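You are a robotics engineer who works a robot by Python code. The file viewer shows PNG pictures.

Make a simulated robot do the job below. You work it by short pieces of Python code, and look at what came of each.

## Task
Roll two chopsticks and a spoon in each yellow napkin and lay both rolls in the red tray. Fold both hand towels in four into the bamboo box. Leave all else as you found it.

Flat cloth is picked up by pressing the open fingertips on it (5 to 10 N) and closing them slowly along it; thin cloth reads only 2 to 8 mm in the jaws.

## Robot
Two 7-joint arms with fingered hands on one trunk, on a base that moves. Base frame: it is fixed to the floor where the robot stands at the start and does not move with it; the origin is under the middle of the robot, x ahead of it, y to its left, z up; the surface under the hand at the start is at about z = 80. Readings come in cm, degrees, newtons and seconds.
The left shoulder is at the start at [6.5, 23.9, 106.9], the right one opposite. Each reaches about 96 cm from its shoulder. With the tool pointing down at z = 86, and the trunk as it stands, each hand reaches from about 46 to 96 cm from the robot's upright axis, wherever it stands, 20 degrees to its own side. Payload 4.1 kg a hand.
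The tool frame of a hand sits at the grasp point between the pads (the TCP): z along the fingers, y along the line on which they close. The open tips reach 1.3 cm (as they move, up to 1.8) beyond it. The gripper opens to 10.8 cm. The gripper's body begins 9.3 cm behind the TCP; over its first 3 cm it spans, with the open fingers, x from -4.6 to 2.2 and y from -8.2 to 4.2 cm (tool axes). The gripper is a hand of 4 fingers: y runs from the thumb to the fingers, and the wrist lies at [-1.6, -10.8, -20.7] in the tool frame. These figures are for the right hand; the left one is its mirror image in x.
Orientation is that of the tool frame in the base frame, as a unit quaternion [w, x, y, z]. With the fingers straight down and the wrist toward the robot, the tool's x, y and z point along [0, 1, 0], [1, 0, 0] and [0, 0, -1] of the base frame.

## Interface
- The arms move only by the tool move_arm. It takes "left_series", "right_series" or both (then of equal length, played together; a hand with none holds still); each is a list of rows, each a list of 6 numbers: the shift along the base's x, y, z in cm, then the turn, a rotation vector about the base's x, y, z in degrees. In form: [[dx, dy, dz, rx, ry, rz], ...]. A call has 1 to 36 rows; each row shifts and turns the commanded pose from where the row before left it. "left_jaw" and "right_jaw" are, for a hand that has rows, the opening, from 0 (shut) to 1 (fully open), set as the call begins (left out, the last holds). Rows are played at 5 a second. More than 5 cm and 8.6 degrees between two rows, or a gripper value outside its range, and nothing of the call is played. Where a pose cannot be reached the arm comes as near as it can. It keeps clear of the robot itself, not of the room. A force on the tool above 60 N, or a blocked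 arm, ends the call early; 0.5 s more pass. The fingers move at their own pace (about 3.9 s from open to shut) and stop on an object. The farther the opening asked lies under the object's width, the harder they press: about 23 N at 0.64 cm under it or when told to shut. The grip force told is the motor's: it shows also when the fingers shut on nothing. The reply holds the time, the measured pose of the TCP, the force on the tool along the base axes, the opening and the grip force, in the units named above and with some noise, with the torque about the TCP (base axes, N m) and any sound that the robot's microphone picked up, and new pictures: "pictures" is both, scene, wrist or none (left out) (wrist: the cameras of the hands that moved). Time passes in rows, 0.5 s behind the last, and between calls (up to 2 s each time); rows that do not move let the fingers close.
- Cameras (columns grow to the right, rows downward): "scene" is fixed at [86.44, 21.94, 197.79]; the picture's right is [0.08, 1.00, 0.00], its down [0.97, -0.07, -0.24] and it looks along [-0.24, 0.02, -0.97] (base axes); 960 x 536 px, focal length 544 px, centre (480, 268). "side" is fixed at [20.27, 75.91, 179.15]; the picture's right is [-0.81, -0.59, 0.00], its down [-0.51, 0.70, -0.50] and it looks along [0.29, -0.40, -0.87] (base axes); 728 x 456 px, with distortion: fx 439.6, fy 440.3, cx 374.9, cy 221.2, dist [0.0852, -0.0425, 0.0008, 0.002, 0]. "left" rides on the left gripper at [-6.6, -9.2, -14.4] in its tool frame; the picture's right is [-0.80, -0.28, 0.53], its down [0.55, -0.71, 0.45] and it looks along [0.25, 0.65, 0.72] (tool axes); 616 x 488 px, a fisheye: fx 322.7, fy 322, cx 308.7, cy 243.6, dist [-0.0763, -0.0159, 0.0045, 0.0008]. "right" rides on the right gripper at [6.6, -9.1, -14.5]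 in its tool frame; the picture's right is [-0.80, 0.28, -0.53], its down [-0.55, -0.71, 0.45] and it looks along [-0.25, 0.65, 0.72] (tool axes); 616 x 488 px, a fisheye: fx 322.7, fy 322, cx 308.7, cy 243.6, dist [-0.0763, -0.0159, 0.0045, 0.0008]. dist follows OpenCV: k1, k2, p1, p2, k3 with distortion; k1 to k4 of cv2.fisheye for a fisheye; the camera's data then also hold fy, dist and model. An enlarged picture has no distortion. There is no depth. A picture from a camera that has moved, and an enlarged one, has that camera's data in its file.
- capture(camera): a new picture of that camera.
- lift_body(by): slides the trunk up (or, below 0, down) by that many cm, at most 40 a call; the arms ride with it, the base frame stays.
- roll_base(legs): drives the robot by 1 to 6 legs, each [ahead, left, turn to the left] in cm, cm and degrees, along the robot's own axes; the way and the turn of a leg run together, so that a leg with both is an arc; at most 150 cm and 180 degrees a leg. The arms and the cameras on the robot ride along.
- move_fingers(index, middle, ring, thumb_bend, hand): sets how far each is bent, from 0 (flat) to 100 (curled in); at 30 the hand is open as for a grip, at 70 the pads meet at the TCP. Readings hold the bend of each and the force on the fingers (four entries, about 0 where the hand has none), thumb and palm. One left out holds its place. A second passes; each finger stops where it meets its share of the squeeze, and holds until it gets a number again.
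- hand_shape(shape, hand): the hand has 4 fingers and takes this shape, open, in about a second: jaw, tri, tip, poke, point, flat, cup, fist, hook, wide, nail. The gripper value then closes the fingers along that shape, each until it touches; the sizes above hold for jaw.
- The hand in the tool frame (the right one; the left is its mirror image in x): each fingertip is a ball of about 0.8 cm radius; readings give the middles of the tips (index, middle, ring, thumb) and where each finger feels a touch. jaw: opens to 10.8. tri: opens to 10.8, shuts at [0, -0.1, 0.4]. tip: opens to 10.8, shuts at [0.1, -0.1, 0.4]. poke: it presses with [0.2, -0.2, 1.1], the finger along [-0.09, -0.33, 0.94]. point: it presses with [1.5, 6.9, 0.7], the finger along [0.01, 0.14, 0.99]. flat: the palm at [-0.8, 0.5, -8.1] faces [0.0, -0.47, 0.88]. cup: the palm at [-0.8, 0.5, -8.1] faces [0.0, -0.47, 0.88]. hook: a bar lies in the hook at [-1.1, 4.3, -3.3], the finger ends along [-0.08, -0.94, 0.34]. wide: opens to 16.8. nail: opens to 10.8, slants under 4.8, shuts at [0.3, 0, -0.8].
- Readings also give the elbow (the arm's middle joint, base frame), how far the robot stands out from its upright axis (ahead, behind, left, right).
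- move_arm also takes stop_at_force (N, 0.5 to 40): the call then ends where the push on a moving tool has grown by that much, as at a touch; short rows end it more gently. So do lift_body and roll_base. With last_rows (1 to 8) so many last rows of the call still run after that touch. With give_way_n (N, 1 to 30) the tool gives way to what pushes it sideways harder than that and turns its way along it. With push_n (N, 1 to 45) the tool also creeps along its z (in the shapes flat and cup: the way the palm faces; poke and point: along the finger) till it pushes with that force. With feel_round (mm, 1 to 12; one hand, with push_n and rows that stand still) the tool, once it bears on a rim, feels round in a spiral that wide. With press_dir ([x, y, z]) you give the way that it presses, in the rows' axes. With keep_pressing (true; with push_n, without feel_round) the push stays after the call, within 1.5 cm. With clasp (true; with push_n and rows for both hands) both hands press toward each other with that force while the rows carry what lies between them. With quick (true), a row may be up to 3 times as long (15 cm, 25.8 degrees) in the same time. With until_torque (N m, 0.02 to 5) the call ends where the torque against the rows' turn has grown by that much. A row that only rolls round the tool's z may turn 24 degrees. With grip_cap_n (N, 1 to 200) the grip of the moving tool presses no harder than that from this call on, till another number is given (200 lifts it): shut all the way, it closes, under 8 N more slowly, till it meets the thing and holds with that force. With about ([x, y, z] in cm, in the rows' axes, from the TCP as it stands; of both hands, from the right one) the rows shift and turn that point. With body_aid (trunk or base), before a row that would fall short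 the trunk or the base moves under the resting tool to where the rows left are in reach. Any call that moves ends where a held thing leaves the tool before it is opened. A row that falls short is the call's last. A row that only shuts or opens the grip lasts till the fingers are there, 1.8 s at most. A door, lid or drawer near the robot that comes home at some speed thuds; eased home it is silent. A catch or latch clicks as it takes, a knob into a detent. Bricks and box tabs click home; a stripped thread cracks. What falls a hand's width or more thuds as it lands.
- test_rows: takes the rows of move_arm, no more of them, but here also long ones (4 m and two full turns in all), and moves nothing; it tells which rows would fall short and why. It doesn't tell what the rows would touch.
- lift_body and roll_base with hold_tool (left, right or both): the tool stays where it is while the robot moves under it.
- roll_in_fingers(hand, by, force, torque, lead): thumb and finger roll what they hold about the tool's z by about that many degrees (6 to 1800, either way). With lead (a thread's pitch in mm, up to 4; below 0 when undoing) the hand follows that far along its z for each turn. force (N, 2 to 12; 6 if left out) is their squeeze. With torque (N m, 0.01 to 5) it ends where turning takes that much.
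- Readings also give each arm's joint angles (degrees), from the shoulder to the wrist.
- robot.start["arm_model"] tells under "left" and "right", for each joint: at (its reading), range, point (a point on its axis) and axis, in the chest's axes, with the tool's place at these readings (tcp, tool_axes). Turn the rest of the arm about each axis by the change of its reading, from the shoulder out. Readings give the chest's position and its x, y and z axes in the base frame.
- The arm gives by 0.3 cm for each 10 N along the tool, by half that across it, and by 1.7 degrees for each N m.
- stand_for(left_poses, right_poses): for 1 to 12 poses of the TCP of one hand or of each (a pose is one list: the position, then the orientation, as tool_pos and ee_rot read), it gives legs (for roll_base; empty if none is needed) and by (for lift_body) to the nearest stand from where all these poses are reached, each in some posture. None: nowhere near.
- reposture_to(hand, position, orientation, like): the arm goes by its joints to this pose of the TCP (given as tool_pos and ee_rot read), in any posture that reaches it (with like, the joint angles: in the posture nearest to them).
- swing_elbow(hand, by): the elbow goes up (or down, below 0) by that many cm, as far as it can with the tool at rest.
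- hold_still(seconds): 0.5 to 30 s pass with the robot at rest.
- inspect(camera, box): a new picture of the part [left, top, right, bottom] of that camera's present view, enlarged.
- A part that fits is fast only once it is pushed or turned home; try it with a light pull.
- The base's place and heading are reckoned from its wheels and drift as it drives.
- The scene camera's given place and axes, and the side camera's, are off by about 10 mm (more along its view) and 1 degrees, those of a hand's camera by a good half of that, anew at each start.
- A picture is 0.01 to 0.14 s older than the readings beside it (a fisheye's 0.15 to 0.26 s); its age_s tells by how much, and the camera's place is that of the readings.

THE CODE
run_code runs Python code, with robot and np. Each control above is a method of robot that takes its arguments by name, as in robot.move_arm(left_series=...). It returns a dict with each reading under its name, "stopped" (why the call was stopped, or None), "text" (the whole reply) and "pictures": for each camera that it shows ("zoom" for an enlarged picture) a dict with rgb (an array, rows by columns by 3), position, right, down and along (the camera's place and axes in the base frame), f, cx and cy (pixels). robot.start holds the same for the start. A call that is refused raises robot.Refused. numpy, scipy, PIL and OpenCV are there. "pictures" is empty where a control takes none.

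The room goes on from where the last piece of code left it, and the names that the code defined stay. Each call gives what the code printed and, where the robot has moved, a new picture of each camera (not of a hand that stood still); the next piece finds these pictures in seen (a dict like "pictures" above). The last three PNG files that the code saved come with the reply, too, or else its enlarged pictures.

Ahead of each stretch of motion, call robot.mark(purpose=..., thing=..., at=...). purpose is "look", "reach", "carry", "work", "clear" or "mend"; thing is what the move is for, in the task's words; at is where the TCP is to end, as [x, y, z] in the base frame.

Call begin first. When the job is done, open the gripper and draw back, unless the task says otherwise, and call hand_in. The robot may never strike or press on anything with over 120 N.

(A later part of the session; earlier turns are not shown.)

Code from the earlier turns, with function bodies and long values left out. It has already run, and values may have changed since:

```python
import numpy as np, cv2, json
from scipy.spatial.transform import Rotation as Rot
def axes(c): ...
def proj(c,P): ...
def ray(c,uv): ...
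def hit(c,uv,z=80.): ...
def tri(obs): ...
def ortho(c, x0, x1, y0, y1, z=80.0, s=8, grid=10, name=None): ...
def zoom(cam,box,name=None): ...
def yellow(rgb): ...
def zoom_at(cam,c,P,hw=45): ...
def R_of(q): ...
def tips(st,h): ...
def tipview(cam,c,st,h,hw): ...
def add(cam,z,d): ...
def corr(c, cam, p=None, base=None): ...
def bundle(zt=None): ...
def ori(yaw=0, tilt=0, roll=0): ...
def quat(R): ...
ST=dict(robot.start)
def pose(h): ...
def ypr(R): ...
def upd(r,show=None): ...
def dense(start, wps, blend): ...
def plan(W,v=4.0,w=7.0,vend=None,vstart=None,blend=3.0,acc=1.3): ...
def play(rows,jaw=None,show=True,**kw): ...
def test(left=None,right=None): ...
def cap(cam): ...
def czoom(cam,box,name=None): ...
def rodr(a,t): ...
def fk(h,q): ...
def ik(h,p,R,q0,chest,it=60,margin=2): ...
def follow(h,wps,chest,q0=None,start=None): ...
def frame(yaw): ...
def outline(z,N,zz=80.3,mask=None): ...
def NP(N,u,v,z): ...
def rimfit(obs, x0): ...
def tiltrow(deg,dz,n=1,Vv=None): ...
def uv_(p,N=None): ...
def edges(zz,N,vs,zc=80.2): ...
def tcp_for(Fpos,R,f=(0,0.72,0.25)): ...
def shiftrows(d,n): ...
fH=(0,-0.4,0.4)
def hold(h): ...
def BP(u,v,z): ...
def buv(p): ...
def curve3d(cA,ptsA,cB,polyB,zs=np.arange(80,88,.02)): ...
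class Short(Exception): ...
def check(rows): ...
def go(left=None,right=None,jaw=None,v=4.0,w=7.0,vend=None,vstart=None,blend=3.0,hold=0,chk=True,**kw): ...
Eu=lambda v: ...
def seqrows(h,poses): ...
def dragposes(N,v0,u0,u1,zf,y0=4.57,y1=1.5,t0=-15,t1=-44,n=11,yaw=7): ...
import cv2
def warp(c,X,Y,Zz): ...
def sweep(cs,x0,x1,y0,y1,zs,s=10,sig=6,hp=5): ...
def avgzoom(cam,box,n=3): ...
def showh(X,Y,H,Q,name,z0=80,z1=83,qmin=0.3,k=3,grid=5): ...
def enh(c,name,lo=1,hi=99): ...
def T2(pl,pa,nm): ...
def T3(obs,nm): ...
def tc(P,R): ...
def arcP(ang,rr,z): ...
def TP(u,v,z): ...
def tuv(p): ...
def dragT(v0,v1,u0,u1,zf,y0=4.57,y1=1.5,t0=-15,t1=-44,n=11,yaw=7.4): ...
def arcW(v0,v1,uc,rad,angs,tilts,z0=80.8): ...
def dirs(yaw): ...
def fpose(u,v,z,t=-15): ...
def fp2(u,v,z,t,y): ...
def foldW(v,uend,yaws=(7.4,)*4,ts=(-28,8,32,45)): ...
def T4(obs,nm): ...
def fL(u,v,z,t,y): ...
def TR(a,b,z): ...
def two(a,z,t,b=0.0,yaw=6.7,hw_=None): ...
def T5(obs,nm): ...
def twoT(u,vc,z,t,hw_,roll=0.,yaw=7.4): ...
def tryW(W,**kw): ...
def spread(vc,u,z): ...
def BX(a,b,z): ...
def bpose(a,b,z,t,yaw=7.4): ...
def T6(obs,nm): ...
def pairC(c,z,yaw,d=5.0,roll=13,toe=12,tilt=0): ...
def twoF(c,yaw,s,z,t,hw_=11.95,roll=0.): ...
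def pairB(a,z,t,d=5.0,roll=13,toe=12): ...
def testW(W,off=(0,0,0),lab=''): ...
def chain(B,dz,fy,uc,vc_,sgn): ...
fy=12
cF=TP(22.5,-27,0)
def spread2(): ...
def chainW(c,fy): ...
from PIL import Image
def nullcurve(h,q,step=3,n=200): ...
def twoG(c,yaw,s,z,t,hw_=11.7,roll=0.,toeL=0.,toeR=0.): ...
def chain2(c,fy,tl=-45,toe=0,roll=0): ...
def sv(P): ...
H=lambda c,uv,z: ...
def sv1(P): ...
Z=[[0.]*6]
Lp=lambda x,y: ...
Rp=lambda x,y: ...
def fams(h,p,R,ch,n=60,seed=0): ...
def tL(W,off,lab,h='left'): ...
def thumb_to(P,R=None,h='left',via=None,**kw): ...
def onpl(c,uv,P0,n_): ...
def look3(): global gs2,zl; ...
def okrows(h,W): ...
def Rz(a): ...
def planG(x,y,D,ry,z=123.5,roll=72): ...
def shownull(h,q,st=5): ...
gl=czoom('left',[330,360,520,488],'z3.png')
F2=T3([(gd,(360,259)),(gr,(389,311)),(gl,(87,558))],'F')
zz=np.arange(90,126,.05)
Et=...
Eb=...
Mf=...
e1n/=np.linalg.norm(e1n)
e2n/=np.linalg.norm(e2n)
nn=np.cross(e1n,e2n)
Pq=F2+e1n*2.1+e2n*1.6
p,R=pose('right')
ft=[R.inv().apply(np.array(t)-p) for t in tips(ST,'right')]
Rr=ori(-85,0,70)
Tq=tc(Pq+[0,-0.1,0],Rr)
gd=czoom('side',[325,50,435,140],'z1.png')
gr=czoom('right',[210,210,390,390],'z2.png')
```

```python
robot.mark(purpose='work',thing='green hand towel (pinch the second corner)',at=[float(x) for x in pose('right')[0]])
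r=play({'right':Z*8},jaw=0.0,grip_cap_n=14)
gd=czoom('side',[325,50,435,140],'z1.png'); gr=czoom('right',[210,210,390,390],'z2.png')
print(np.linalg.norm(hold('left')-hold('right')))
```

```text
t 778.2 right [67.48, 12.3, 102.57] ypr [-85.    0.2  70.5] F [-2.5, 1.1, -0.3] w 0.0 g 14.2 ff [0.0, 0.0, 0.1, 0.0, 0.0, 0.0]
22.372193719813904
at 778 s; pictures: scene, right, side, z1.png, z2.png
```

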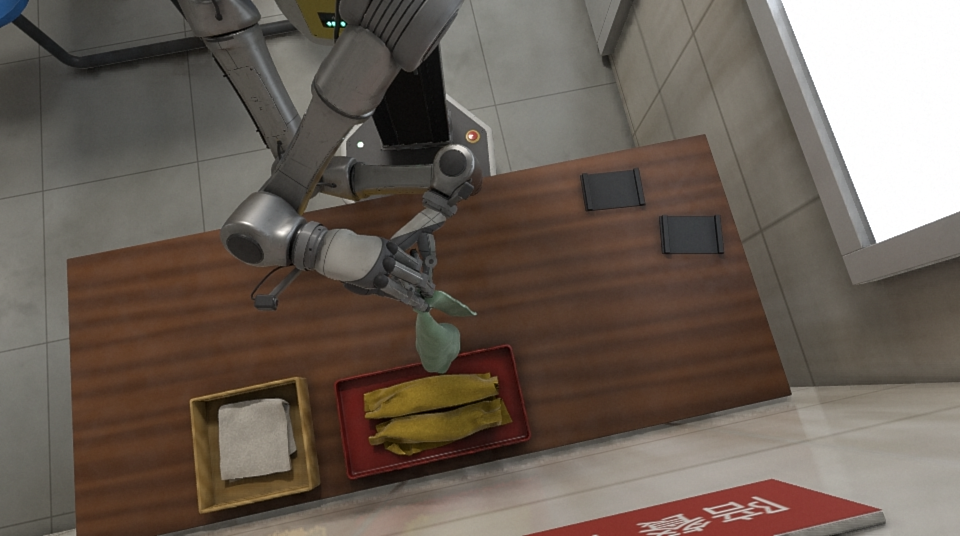

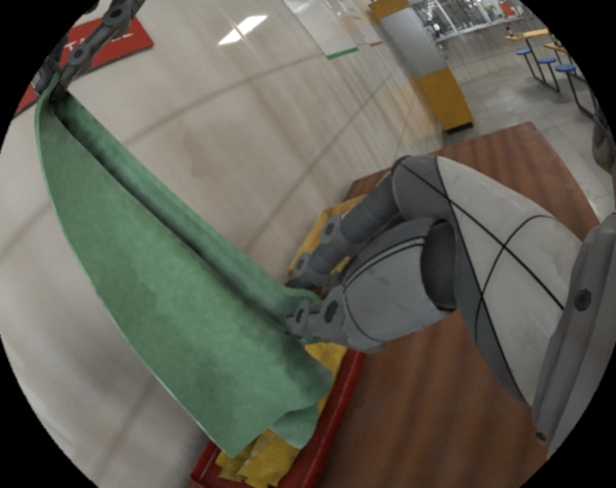

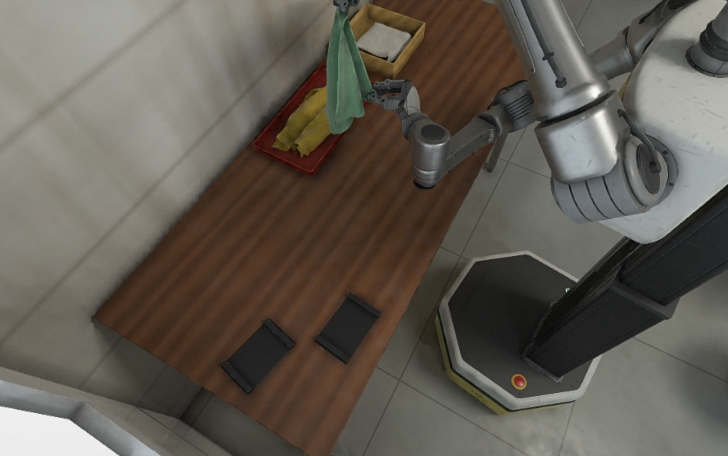

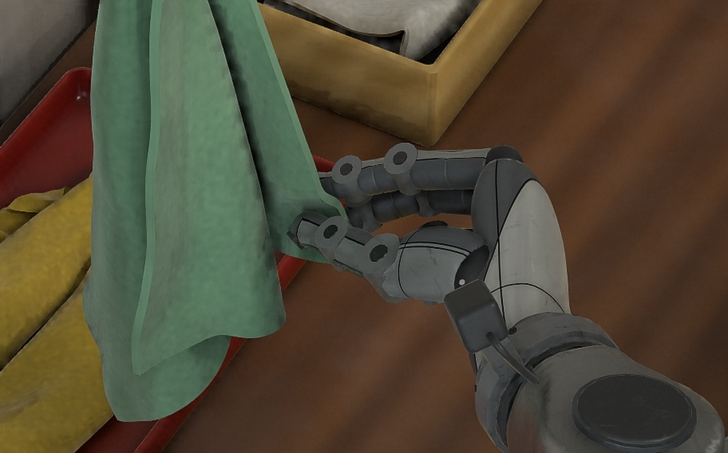

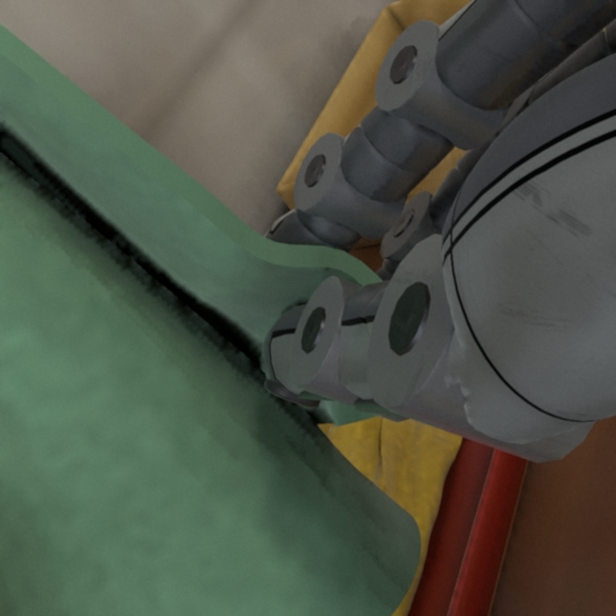

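```python
def mid(m,d,L,Rl,Rr):
    d=np.array(d,float); d*=L/2/np.linalg.norm(d); m=np.array(m,float)
    return (tc(m+d,Rl),Rl),(tc(m-d,Rr),Rr)
cS=cF+np.array([2.0,20,0])
Ws=[mid([68.5,9,114.5],[.15,.45,.88],21.6,ori(45,-44,-2),ori(-55,-8,56)),
    mid([65.5,3,114],[0,.82,.57],21.6,ori(24,-34,-6),ori(-20,-17,33)),
    twoG(cS,fy,-6.5,112,-25,hw_=11.0,roll=10)]
rows=plan({'left':[w[0] for w in Ws],'right':[w[1] for w in Ws]},2.2,4.5,0.6,0.6,4)
# pinch distance along the way
cur={h:pose(h) for h in rows}; Ds=[]
for i in range(len(rows['left'])):
    for h in rows:
        x=rows[h][i]; cur[h]=(cur[h][0]+x[:3],Rot.from_rotvec(x[3:],degrees=True)*cur[h][1])
    Ds.append(np.linalg.norm((cur['left'][0]+cur['left'][1].apply(fH))-(cur['right'][0]+cur['right'][1].apply(fH))))
print(np.round(Ds,1))
if testW(Ws,lab='spread'):
    robot.mark(purpose='work',thing='green hand towel (spread it)',at=[float(x) for x in Ws[-1][1][0]])
    check(rows); r=play({h:rows[h]+Z*2 for h in rows})
    print(ST['left_joint angles'],ST['left_elbow'],ST['right_joint angles'],ST['right_elbow'])
```

```text
[22.2 22.  21.8 21.6 21.5 21.5 21.5 21.4 21.3 21.1 21.  20.9 20.9 21.
 21.1 21.2 21.2 21.  20.8 20.7 20.7 21.  21.3 21.7 22. ]
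spread OK
t 784.1 left [59.81, 5.64, 112.48] ypr [ 12.5 -25.  -10.1] F [0.5, 0.7, 0.8] w 0.0 g 14.0 ff [0.0, 0.0, 0.1, 0.1, 0.1, 0.0]
t 784.1 right [64.37, -16.09, 112.51] ypr [ 12.3 -24.9   9.7] F [-1.0, 1.3, -0.5] w 0.0 g 14.2 ff [0.1, 0.0, 0.0, 0.1, 0.0, 0.0]
[119.7, 31.1, -114.4, 141.7, 46.3, -95.3, 165.2] [49.3, 30.8, 147.8] [37.2, 83.5, -45.8, 140.0, 25.2, -42.5, 72.7] [27.3, -53.2, 124.5]
at 784 s; pictures: scene, right, left, side
```

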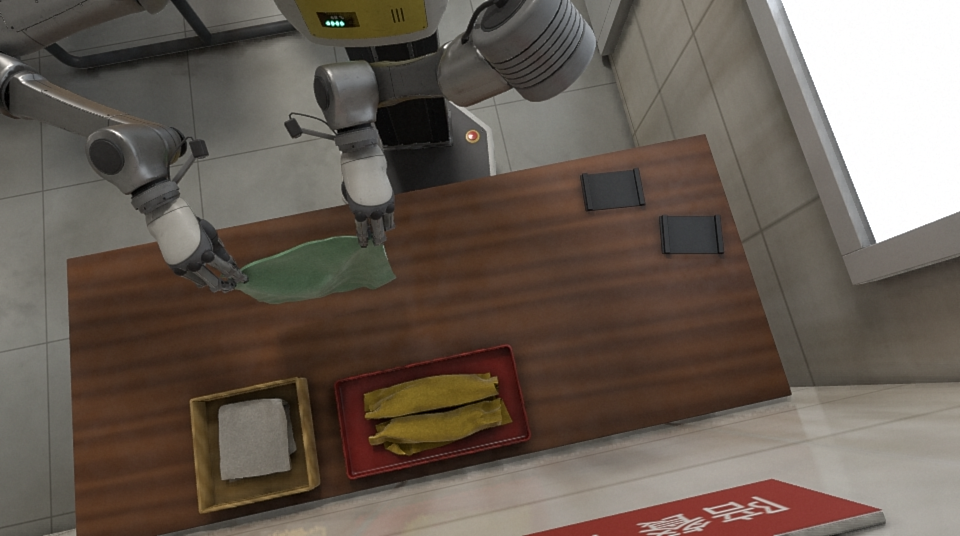

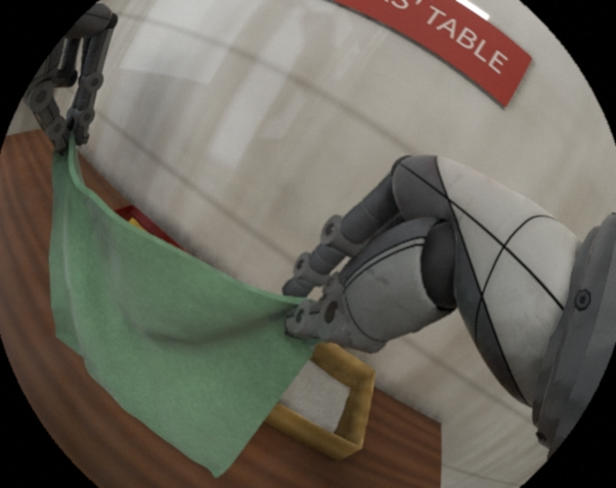

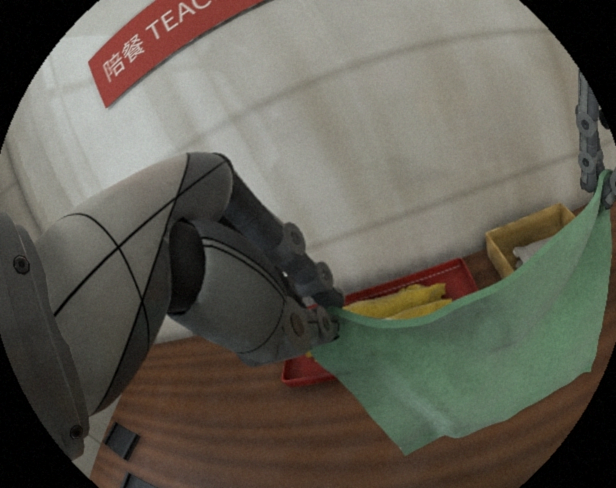

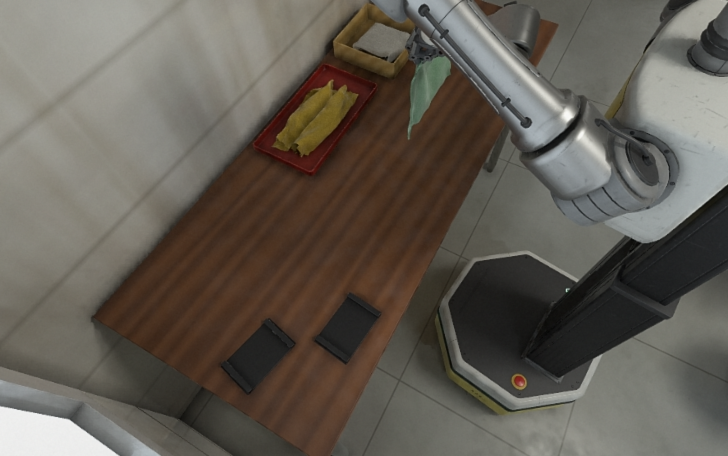

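```python
zs=czoom('scene',[215,215,415,325],'z1.png')
cl=cap('left'); cr=cap('right'); zd=czoom('side',[370,20,490,150],'z2.png')
im=np.hstack([cv2.resize(cl['rgb'][150:488,278:616],None,fx=2.1,fy=2.1,interpolation=cv2.INTER_CUBIC),cv2.resize(cr['rgb'][100:488,20:408],(710,710),interpolation=cv2.INTER_CUBIC)])
Image.fromarray(im).save('z3.png')
```

```text
at 785 s; pictures: z1.png, z2.png, z3.png
```

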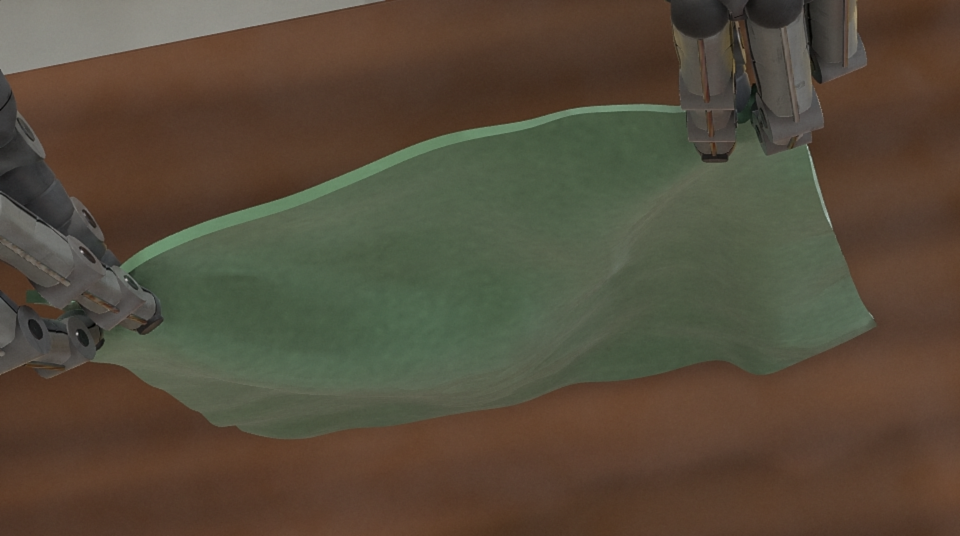

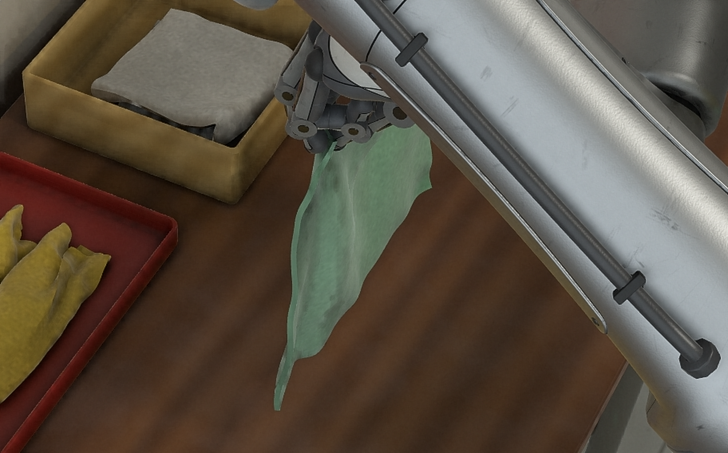

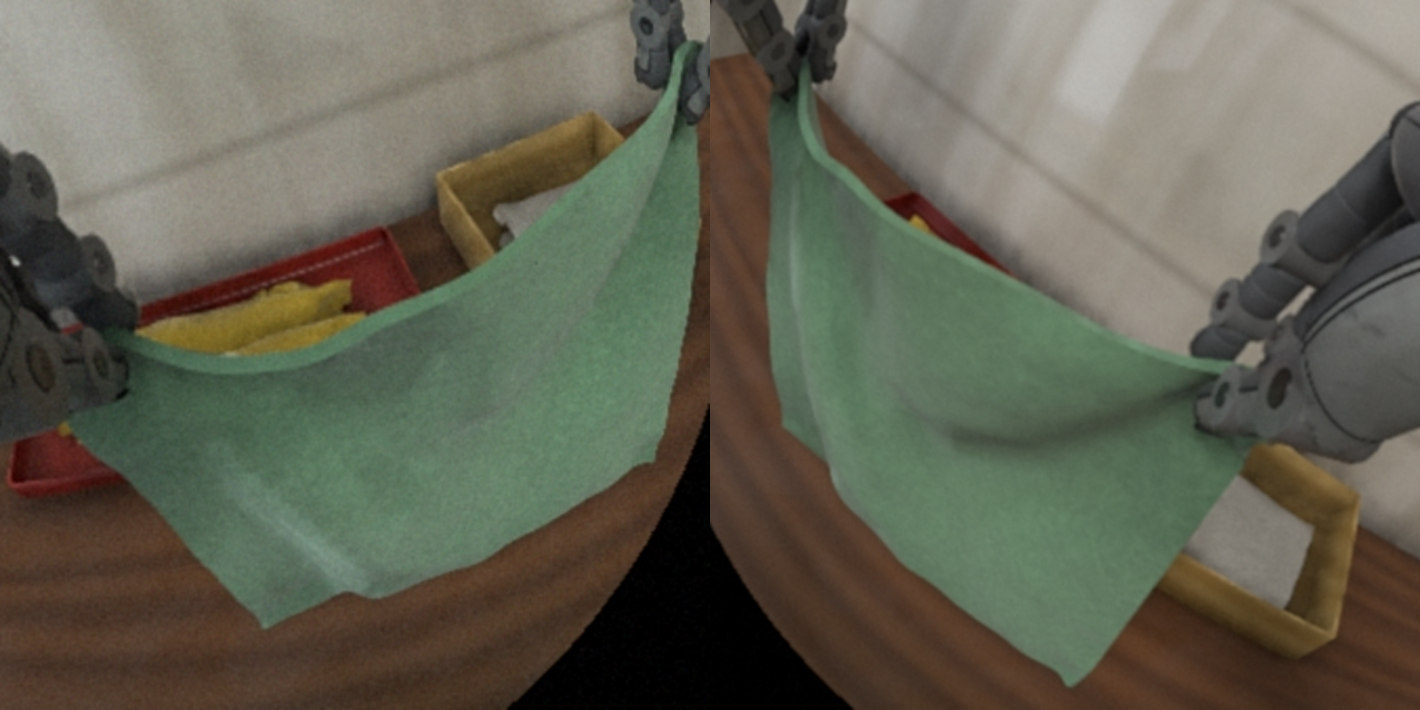

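```python
Lp=lambda x,y:(278+x/2.1,150+y/2.1); Rp=lambda x,y:(20+(x-710)*388/710,100+y*388/710)
def svc(P,c=cS,yaw=fy):
    a,b=dirs(yaw); d=np.array(P)-np.array([c[0],c[1],0]); return np.array([d@a,d@b,P[2]]).round(2)
BL=T3([(zs,(875,324)),(zd,(278,410)),(cl,Lp(266,628)),(cr,Rp(783,427))],'BL')
BR=T3([(cl,Lp(654,461)),(cr,Rp(1071,686)),(zd,(431,188))],'BR')
print(svc(BL),svc(BR),np.linalg.norm(BL-BR),svc(hold('left')),svc(hold('right')))
Tp=curve3d(zs,[(135,262),(200,230),(300,197),(420,150),(520,126),(590,109),(670,108)],cl,[Lp(*p) for p in [(120,335),(170,355),(230,365),(310,357),(380,322),(460,288),(540,230),(620,160),(670,95),(685,50)]],np.arange(104,116,.03))
for t in Tp: print(svc(t[:3]),t[3].round(1))
pts=np.vstack([hold('right'),Tp[:,:3],hold('left')]); print(np.linalg.norm(np.diff(Tp[:,:3],axis=0),axis=1).sum(),np.linalg.norm(Tp[0,:3]-Tp[-1,:3]))
```

```text
BL [60.97  6.06 84.74] [0.23, 0.11, 0.27, 0.24]
BR [ 63.55 -20.68  86.29] [0.22, 0.11, 0.13]
[-5.07 11.24 84.74] [ -8.11 -15.45  86.29] 26.90885541973125 [ -6.49  10.95 111.96] [ -6.54 -11.12 111.98]
[ -7.26  -9.46 112.4 ] 0.1
[ -7.78  -7.18 112.28] 0.2
[ -8.14  -3.86 111.74] 0.5
[ -8.71   0.37 111.47] 0.3
[ -8.62   3.83 111.32] 0.4
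[ -8.5    6.31 111.41] 0.4
[ -7.4    9.11 112.37] 0.1
19.10686704602973 18.571685486552493
at 785 s; pictures: none, as the robot has not moved
```

```python
robot.mark(purpose='carry',thing='green hand towel (to the folding place)',at=[float(x) for x in pose('right')[0]+[0,-20,0]])
r=upd(robot.roll_base(legs=[[0,-20,0]]),['left','right'])
print(ST['robot x, y, heading'],r['stopped'],ST['chest position'])
chest=np.array(ST['chest position'])
def twoH(c,yaw,s,z,t,hw_=11.4,roll=0.,toeL=0.,toeR=0.,dzl=0.,dsl=0.,dv=0.):
    u_,v_=dirs(yaw); m=np.array([c[0],c[1],z])+u_*s+v_*dv
    Rl_=ori(yaw-toeL,t,-roll); Rr_=ori(yaw+toeR,t,roll)
    return (tc(m+v_*hw_+[0,0,dzl]+u_*dsl,Rl_),Rl_),(tc(m-v_*hw_,Rr_),Rr_)
testW(chain2(cF,fy,-40,10,9),lab='chain')
```

```text
t 787.4 left [59.8, -14.38, 112.53] ypr [ 12.  -25.1  -9.9] F [1.0, 0.7, 2.2] w 0.0 g 13.7 ff [0.0, 0.0, 0.1, 0.0, 0.1, 0.0]
t 787.4 right [64.26, -36.16, 112.52] ypr [ 12.  -24.8   9.8] F [-2.3, 0.4, 1.0] w 0.0 g 13.9 ff [0.0, 0.1, 0.1, 0.0, 0.0, 0.0]
[6.7, -13.11, -0.6] None [7.29, -13.02, 125.98]
chain OK
at 788 s; pictures: scene, right, left, side
```

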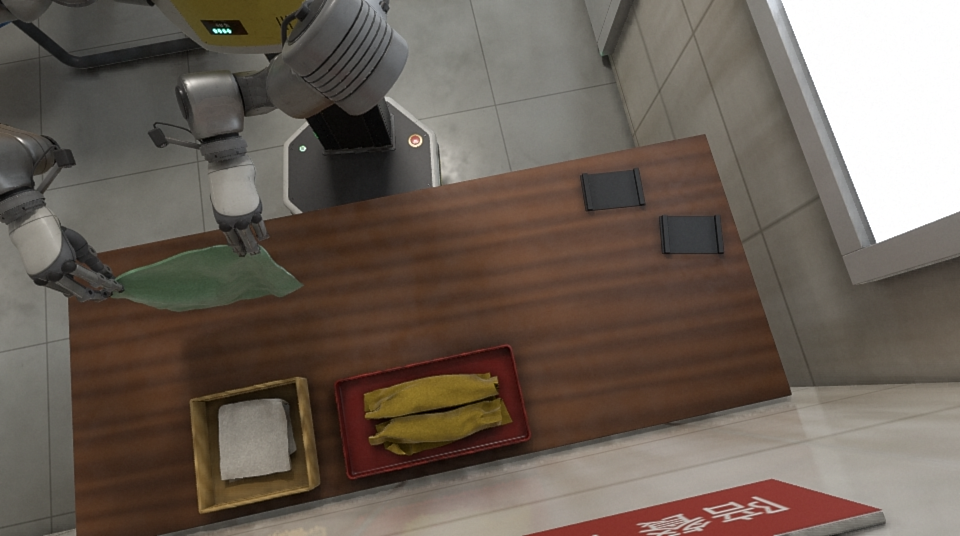

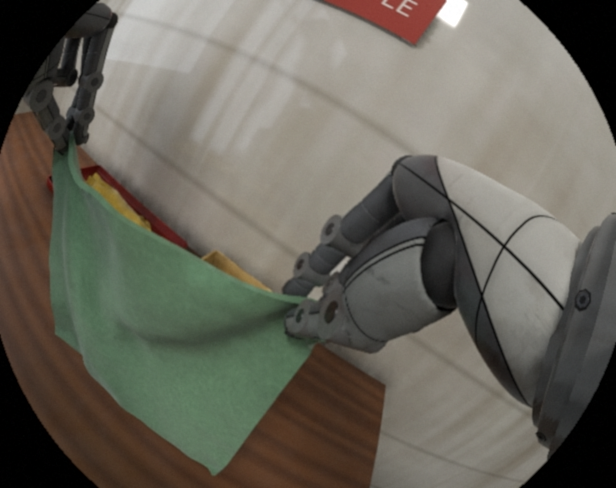

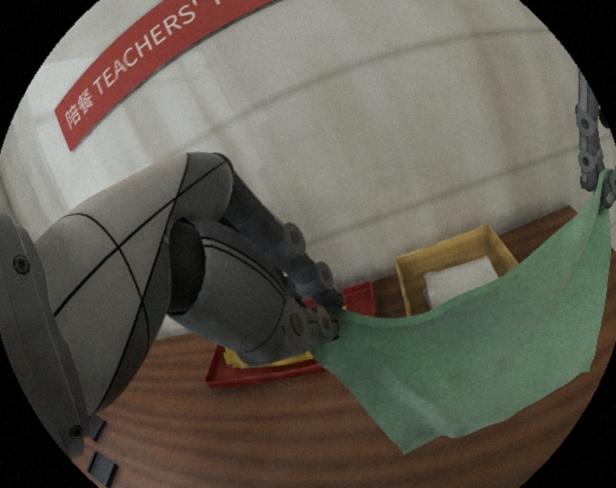

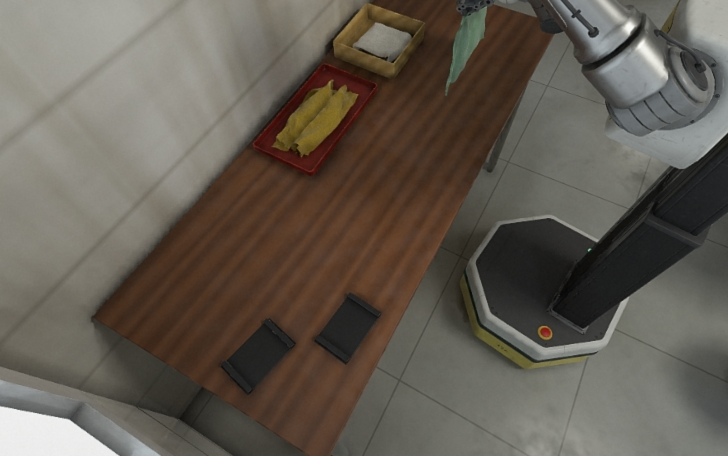

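```python
def twoH(c,yaw,s,z,t,hw_=11.3,rl=17.,rr=8.,toeL=0.,toeR=0.,dzl=0.,dsl=0.,dv=0.):
    u_,v_=dirs(yaw); m=np.array([c[0],c[1],z])+u_*s+v_*dv
    Rl_=ori(yaw-toeL,t,-rl); Rr_=ori(yaw+toeR,t,rr)
    return (tc(m+v_*hw_+[0,0,dzl]+u_*dsl,Rl_),Rl_),(tc(m-v_*hw_,Rr_),Rr_)
w0=twoH(cF,fy,-6.8,108.2,-22,hw_=11.3,dzl=1.2,dv=0.5)
robot.mark(purpose='work',thing='green hand towel (first fold)',at=[float(x) for x in twoH(cF,fy,10,92.8,-8)[1][0]])
r=go(left=[w0[0]],right=[w0[1]],v=1.0,w=2,vstart=0.5,vend=0.4,hold=2)
```

```text
Traceback (most recent call last):
  File "code315", line 7, in <module>
    r=go(left=[w0[0]],right=[w0[1]],v=1.0,w=2,vstart=0.5,vend=0.4,hold=2)
  File "code47", line 17, in go
    if chk: check(rows)
            ~~~~~^^^^^^
  File "code47", line 13, in check
    if 'short' in t: raise Short(t)
                     ^^^^^^^^^^^^^^
Short: left hand would fall short: row 5 (row 5: joint 4, 6 at its end (1 is at the shoulder); short by 0.7 cm and 1.0 degrees; another posture of the arm reaches the last pose; with body_aid the robot looks for a place from which the rows are in reach)
left fingertips at the last pose, as now bent (base frame): [[57.9, -14.4, 109.9], [57.1, -12.6, 109.2], [53.5, -9.6, 115.2], [56.5, -14.0, 109.2]]
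right fingertips at the last pose, as now bent (base frame): [[62.5, -34.6, 108.6], [62.9, -36.7, 108.2], [60.3, -40.0, 114.8], [61.3, -35.9, 107.8]]
at 789 s; pictures: scene, side
```

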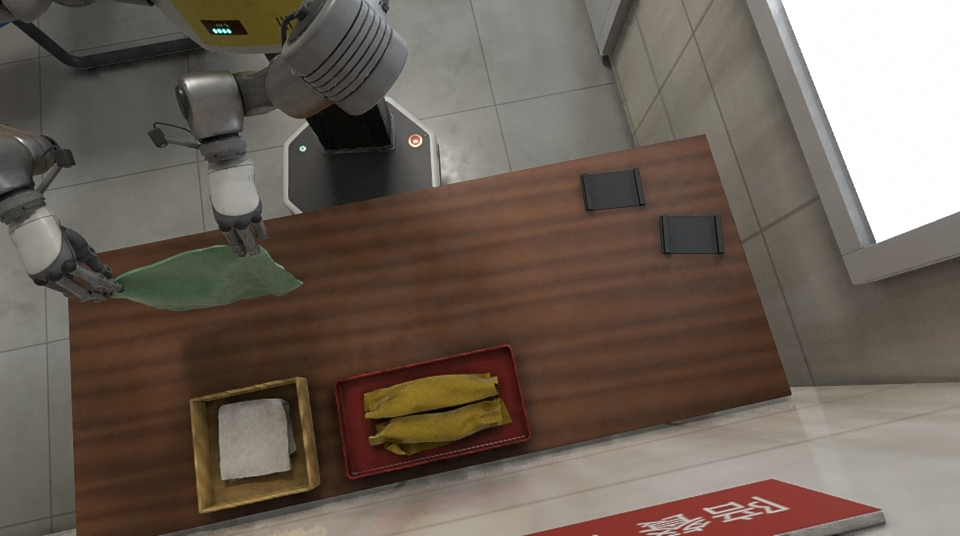

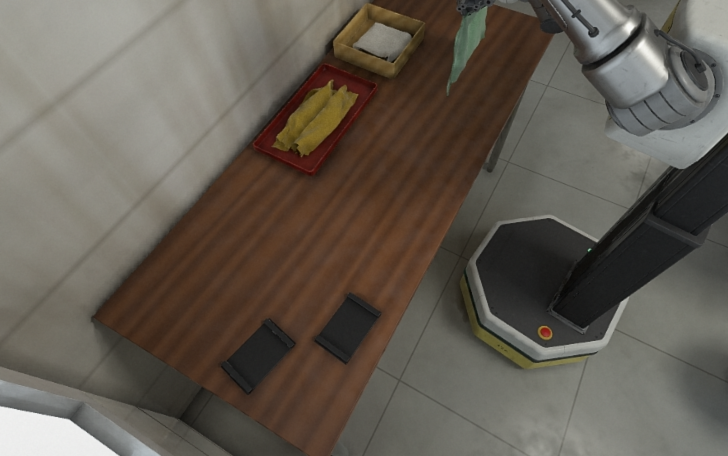

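```python
zs=czoom('scene',[100,215,330,345],'z1.png')
cl=cap('left'); cr=cap('right'); zd=czoom('side',[410,0,530,130],'z2.png')
im=np.hstack([cv2.resize(cl['rgb'][150:488,278:616],None,fx=2.1,fy=2.1,interpolation=cv2.INTER_CUBIC),cv2.resize(cr['rgb'][100:488,20:408],(710,710),interpolation=cv2.INTER_CUBIC)])
Image.fromarray(im).save('z3.png')
```

```text
at 790 s; pictures: z1.png, z2.png, z3.png
```

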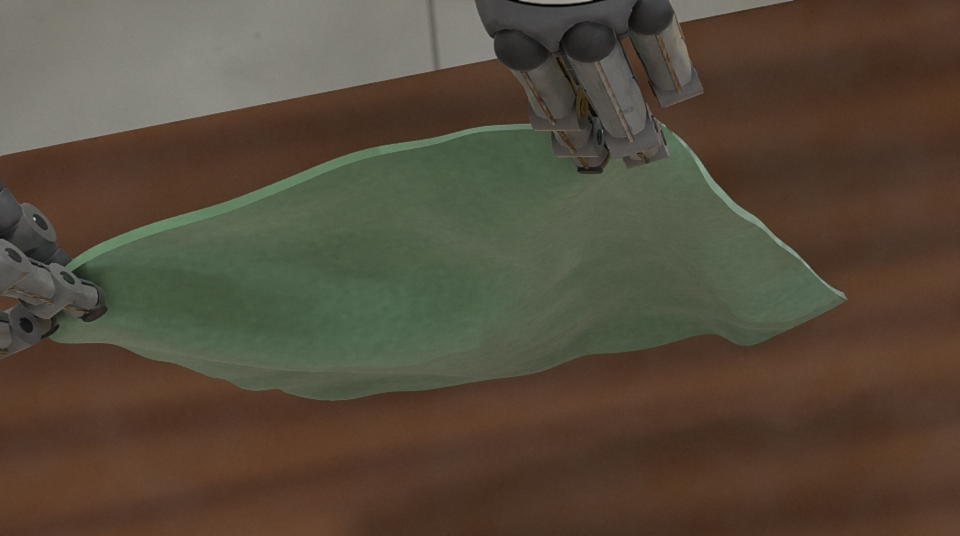

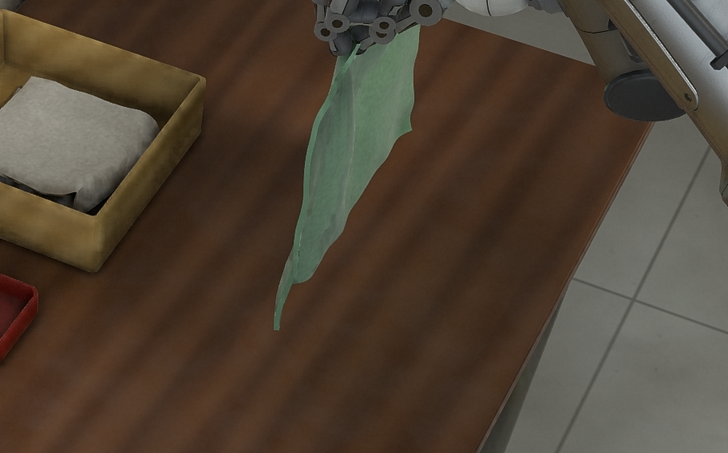

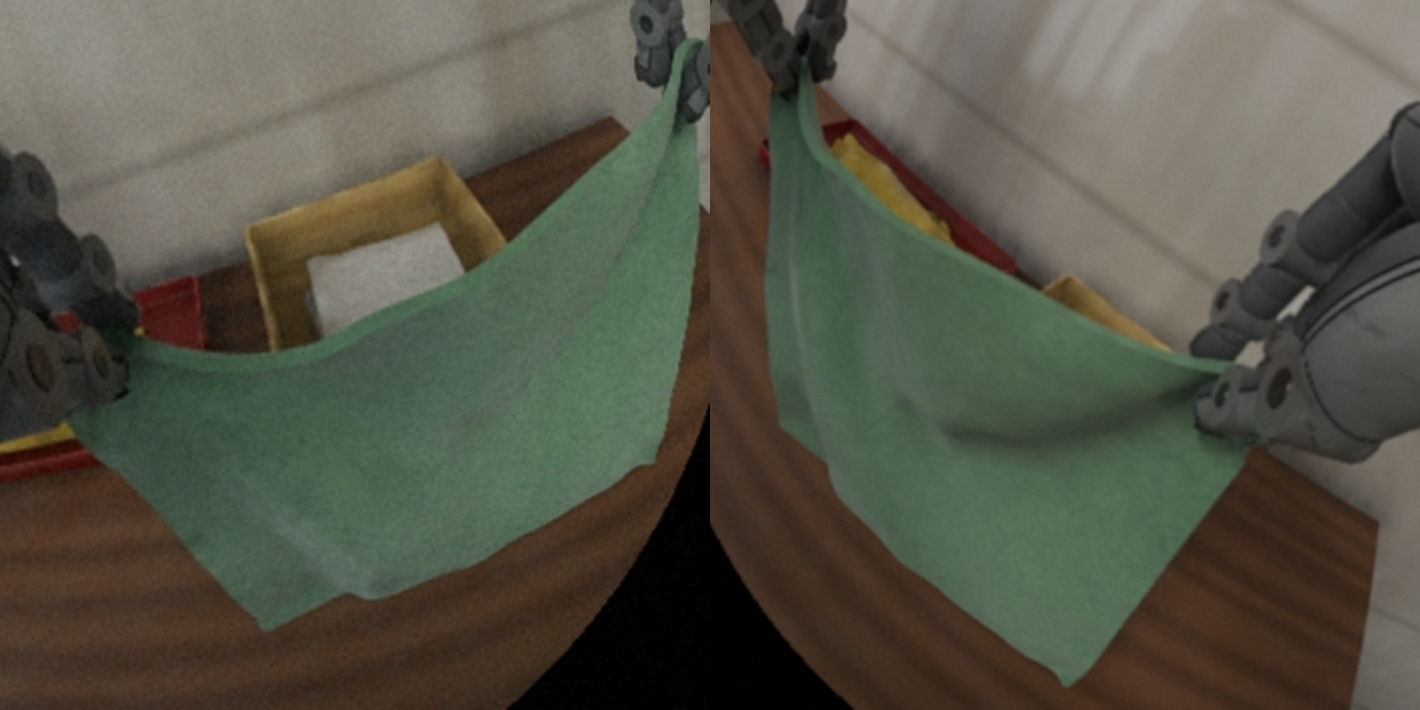

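```python
w0=twoH(cF,fy,-5.9,108.2,-22,hw_=11.3,rl=13,dzl=1.2,dv=0.5)
r=go(left=[w0[0]],right=[w0[1]],v=1.0,w=2,vstart=0.5,vend=0.4,hold=4)
zs=czoom('scene',[100,215,330,345],'z1.png')
cl=cap('left'); cr=cap('right'); zd=czoom('side',[410,0,530,130],'z2.png')
im=np.hstack([cv2.resize(cl['rgb'][150:488,278:616],None,fx=2.1,fy=2.1,interpolation=cv2.INTER_CUBIC),cv2.resize(cr['rgb'][100:488,20:408],(710,710),interpolation=cv2.INTER_CUBIC)])
Image.fromarray(im).save('z3.png')
```

```text
t 792.3 left [58.22, -13.36, 109.93] ypr [ 12. -22. -13.] F [-0.3, -1.1, 1.2] w 0.0 g 14.3 ff [0.0, 0.0, 0.0, 0.0, 0.1, 0.1]
t 792.3 right [62.89, -35.67, 108.7] ypr [ 12.1 -22.    8.1] F [-2.1, -0.6, 0.6] w 0.0 g 14.0 ff [0.1, 0.0, 0.0, 0.0, 0.1, 0.1]
at 794 s; pictures: scene, right, left, side, z1.png, z2.png, z3.png
```

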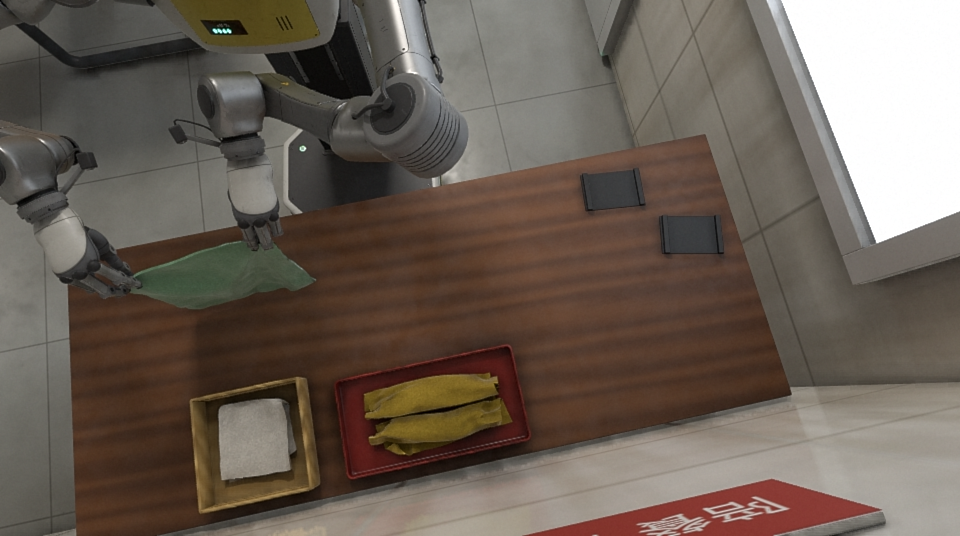

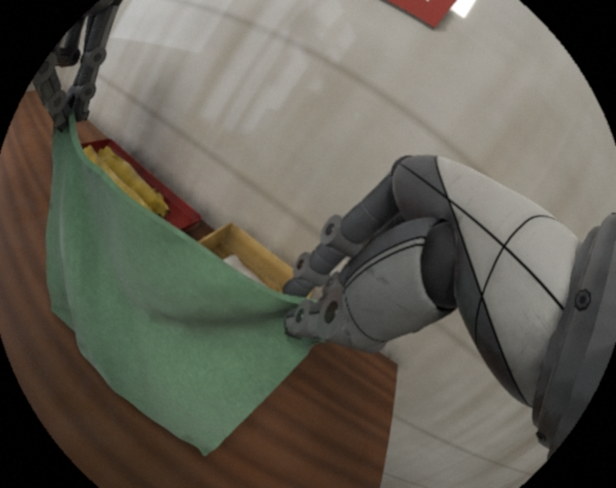

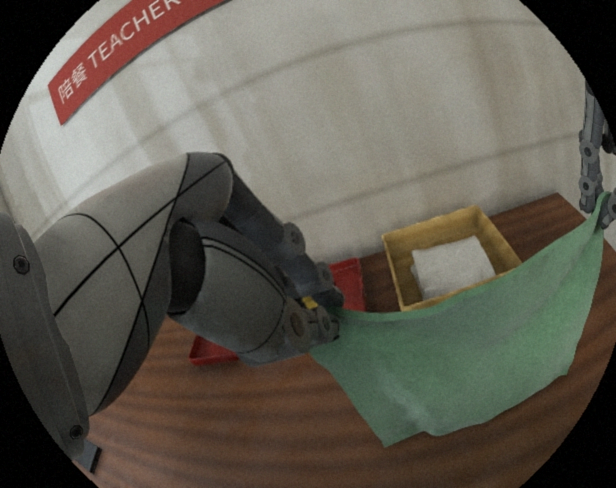

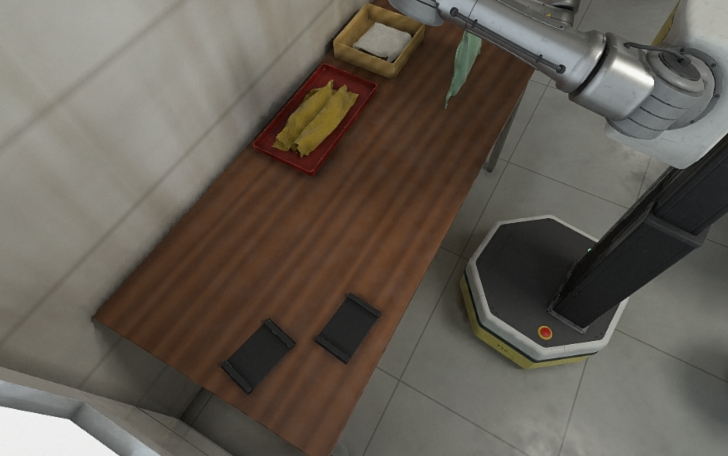

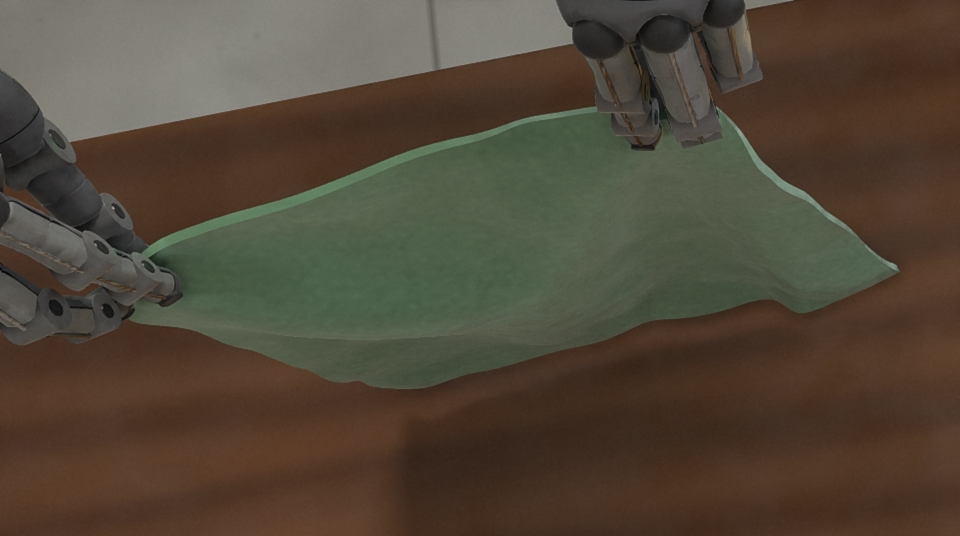

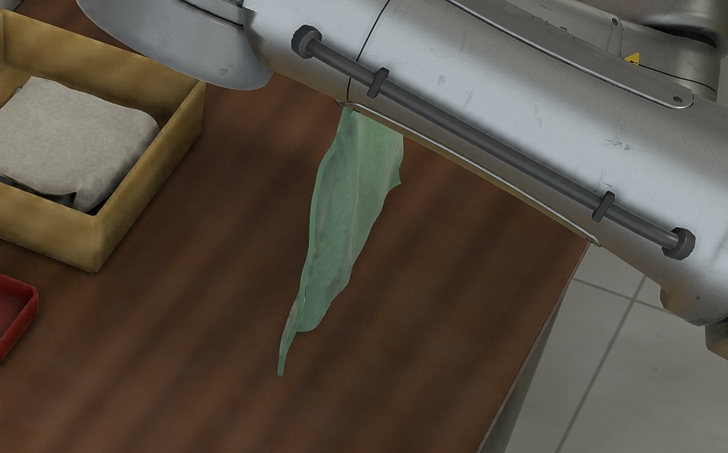

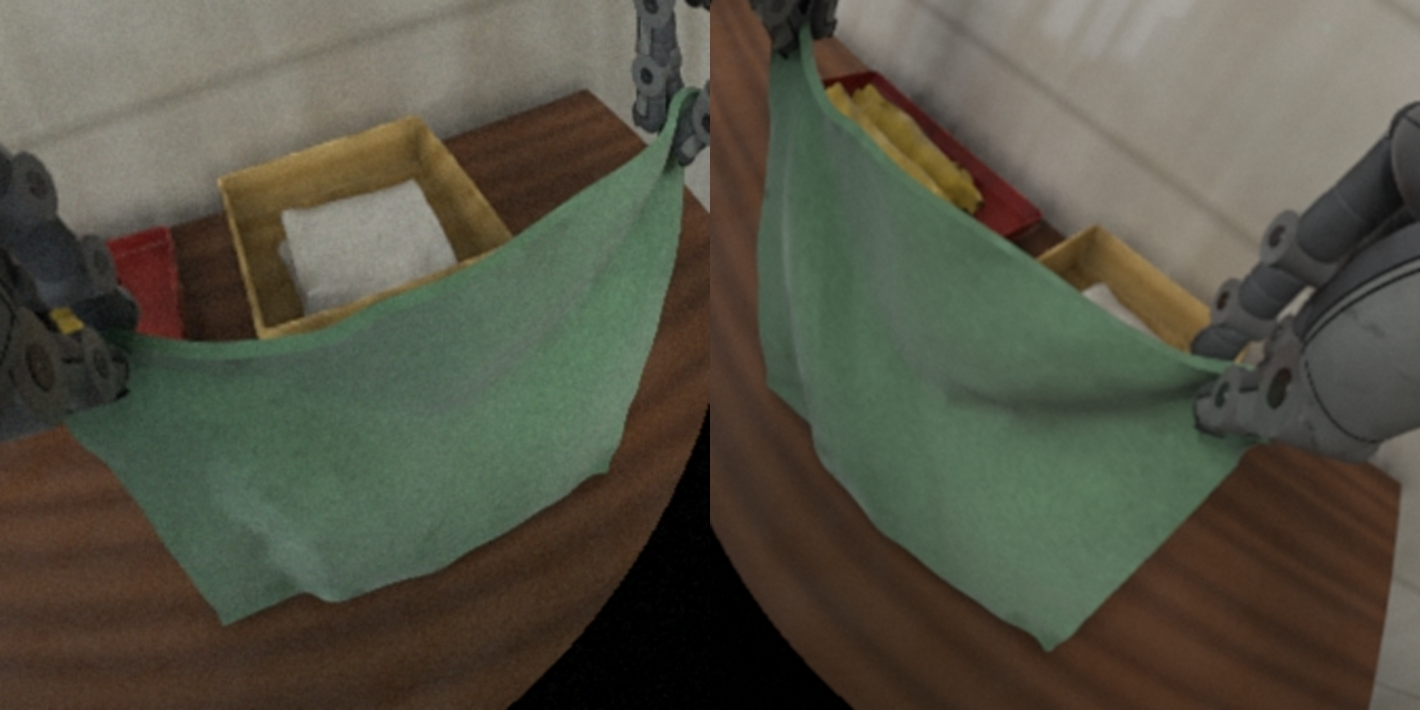

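```python
BL=T3([(zs,(899,270)),(zd,(281,375)),(cl,Lp(224,625)),(cr,Rp(768,386))],'BL')
BR=T3([(cl,Lp(607,471)),(cr,Rp(1050,651)),(zd,(400,184))],'BR')
print(svc(BL,cF),svc(BR,cF),np.linalg.norm(BL-BR),svc(hold('left'),cF),svc(hold('right'),cF))
kk=dict(rl=13,dv=0.5)
Wp=[twoH(cF,fy,-4.9,106.4,-21,hw_=11.35,dzl=1.1,**kk),twoH(cF,fy,-2.3,105.0,-20,hw_=11.35,dzl=1.1,**kk),twoH(cF,fy,1.5,101.9,-16,hw_=11.35,dzl=1.0,dsl=0.4,**kk),twoH(cF,fy,10,92.9,-8,hw_=11.35,dzl=0.8,dsl=0.7,rl=11,rr=5,dv=0.5)]
if abs(BL[2]-BR[2])<1.2 and 81.3<min(BL[2],BR[2])<83 and testW(Wp,lab='lay'):
    r=go(left=[w[0] for w in Wp],right=[w[1] for w in Wp],v=1.6,w=4,vstart=0.7,vend=0.7,blend=1.5,hold=2)
    zs=czoom('scene',[160,260,380,400],'z1.png'); zd=czoom('side',[370,20,500,130],'z2.png')
```

```text
BL [ 58.75 -11.9   82.2 ] [0.3, 0.17, 0.22, 0.14]
BR [ 62.43 -38.67  82.12] [0.17, 0.09, 0.1]
[-4.86 13.28 82.2 ] [ -6.83 -13.67  82.12] 27.021874472360356 [ -5.91  11.82 109.43] [ -5.97 -10.82 108.18]
lay OK
t 797.6 left [74.58, -9.86, 94.07] ypr [ 12.1  -7.9 -11.1] F [1.0, 0.0, 2.9] w 0.0 g 14.0 ff [0.0, 0.0, 0.0, 0.0, 0.0, 0.1]
t 797.6 right [78.69, -32.33, 93.36] ypr [11.8 -8.1  4.8] F [-2.7, 0.6, 1.4] w 0.0 g 13.6 ff [0.1, 0.0, 0.0, 0.0, 0.0, 0.0]
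at 798 s; pictures: scene, right, left, side, z1.png, z2.png
```

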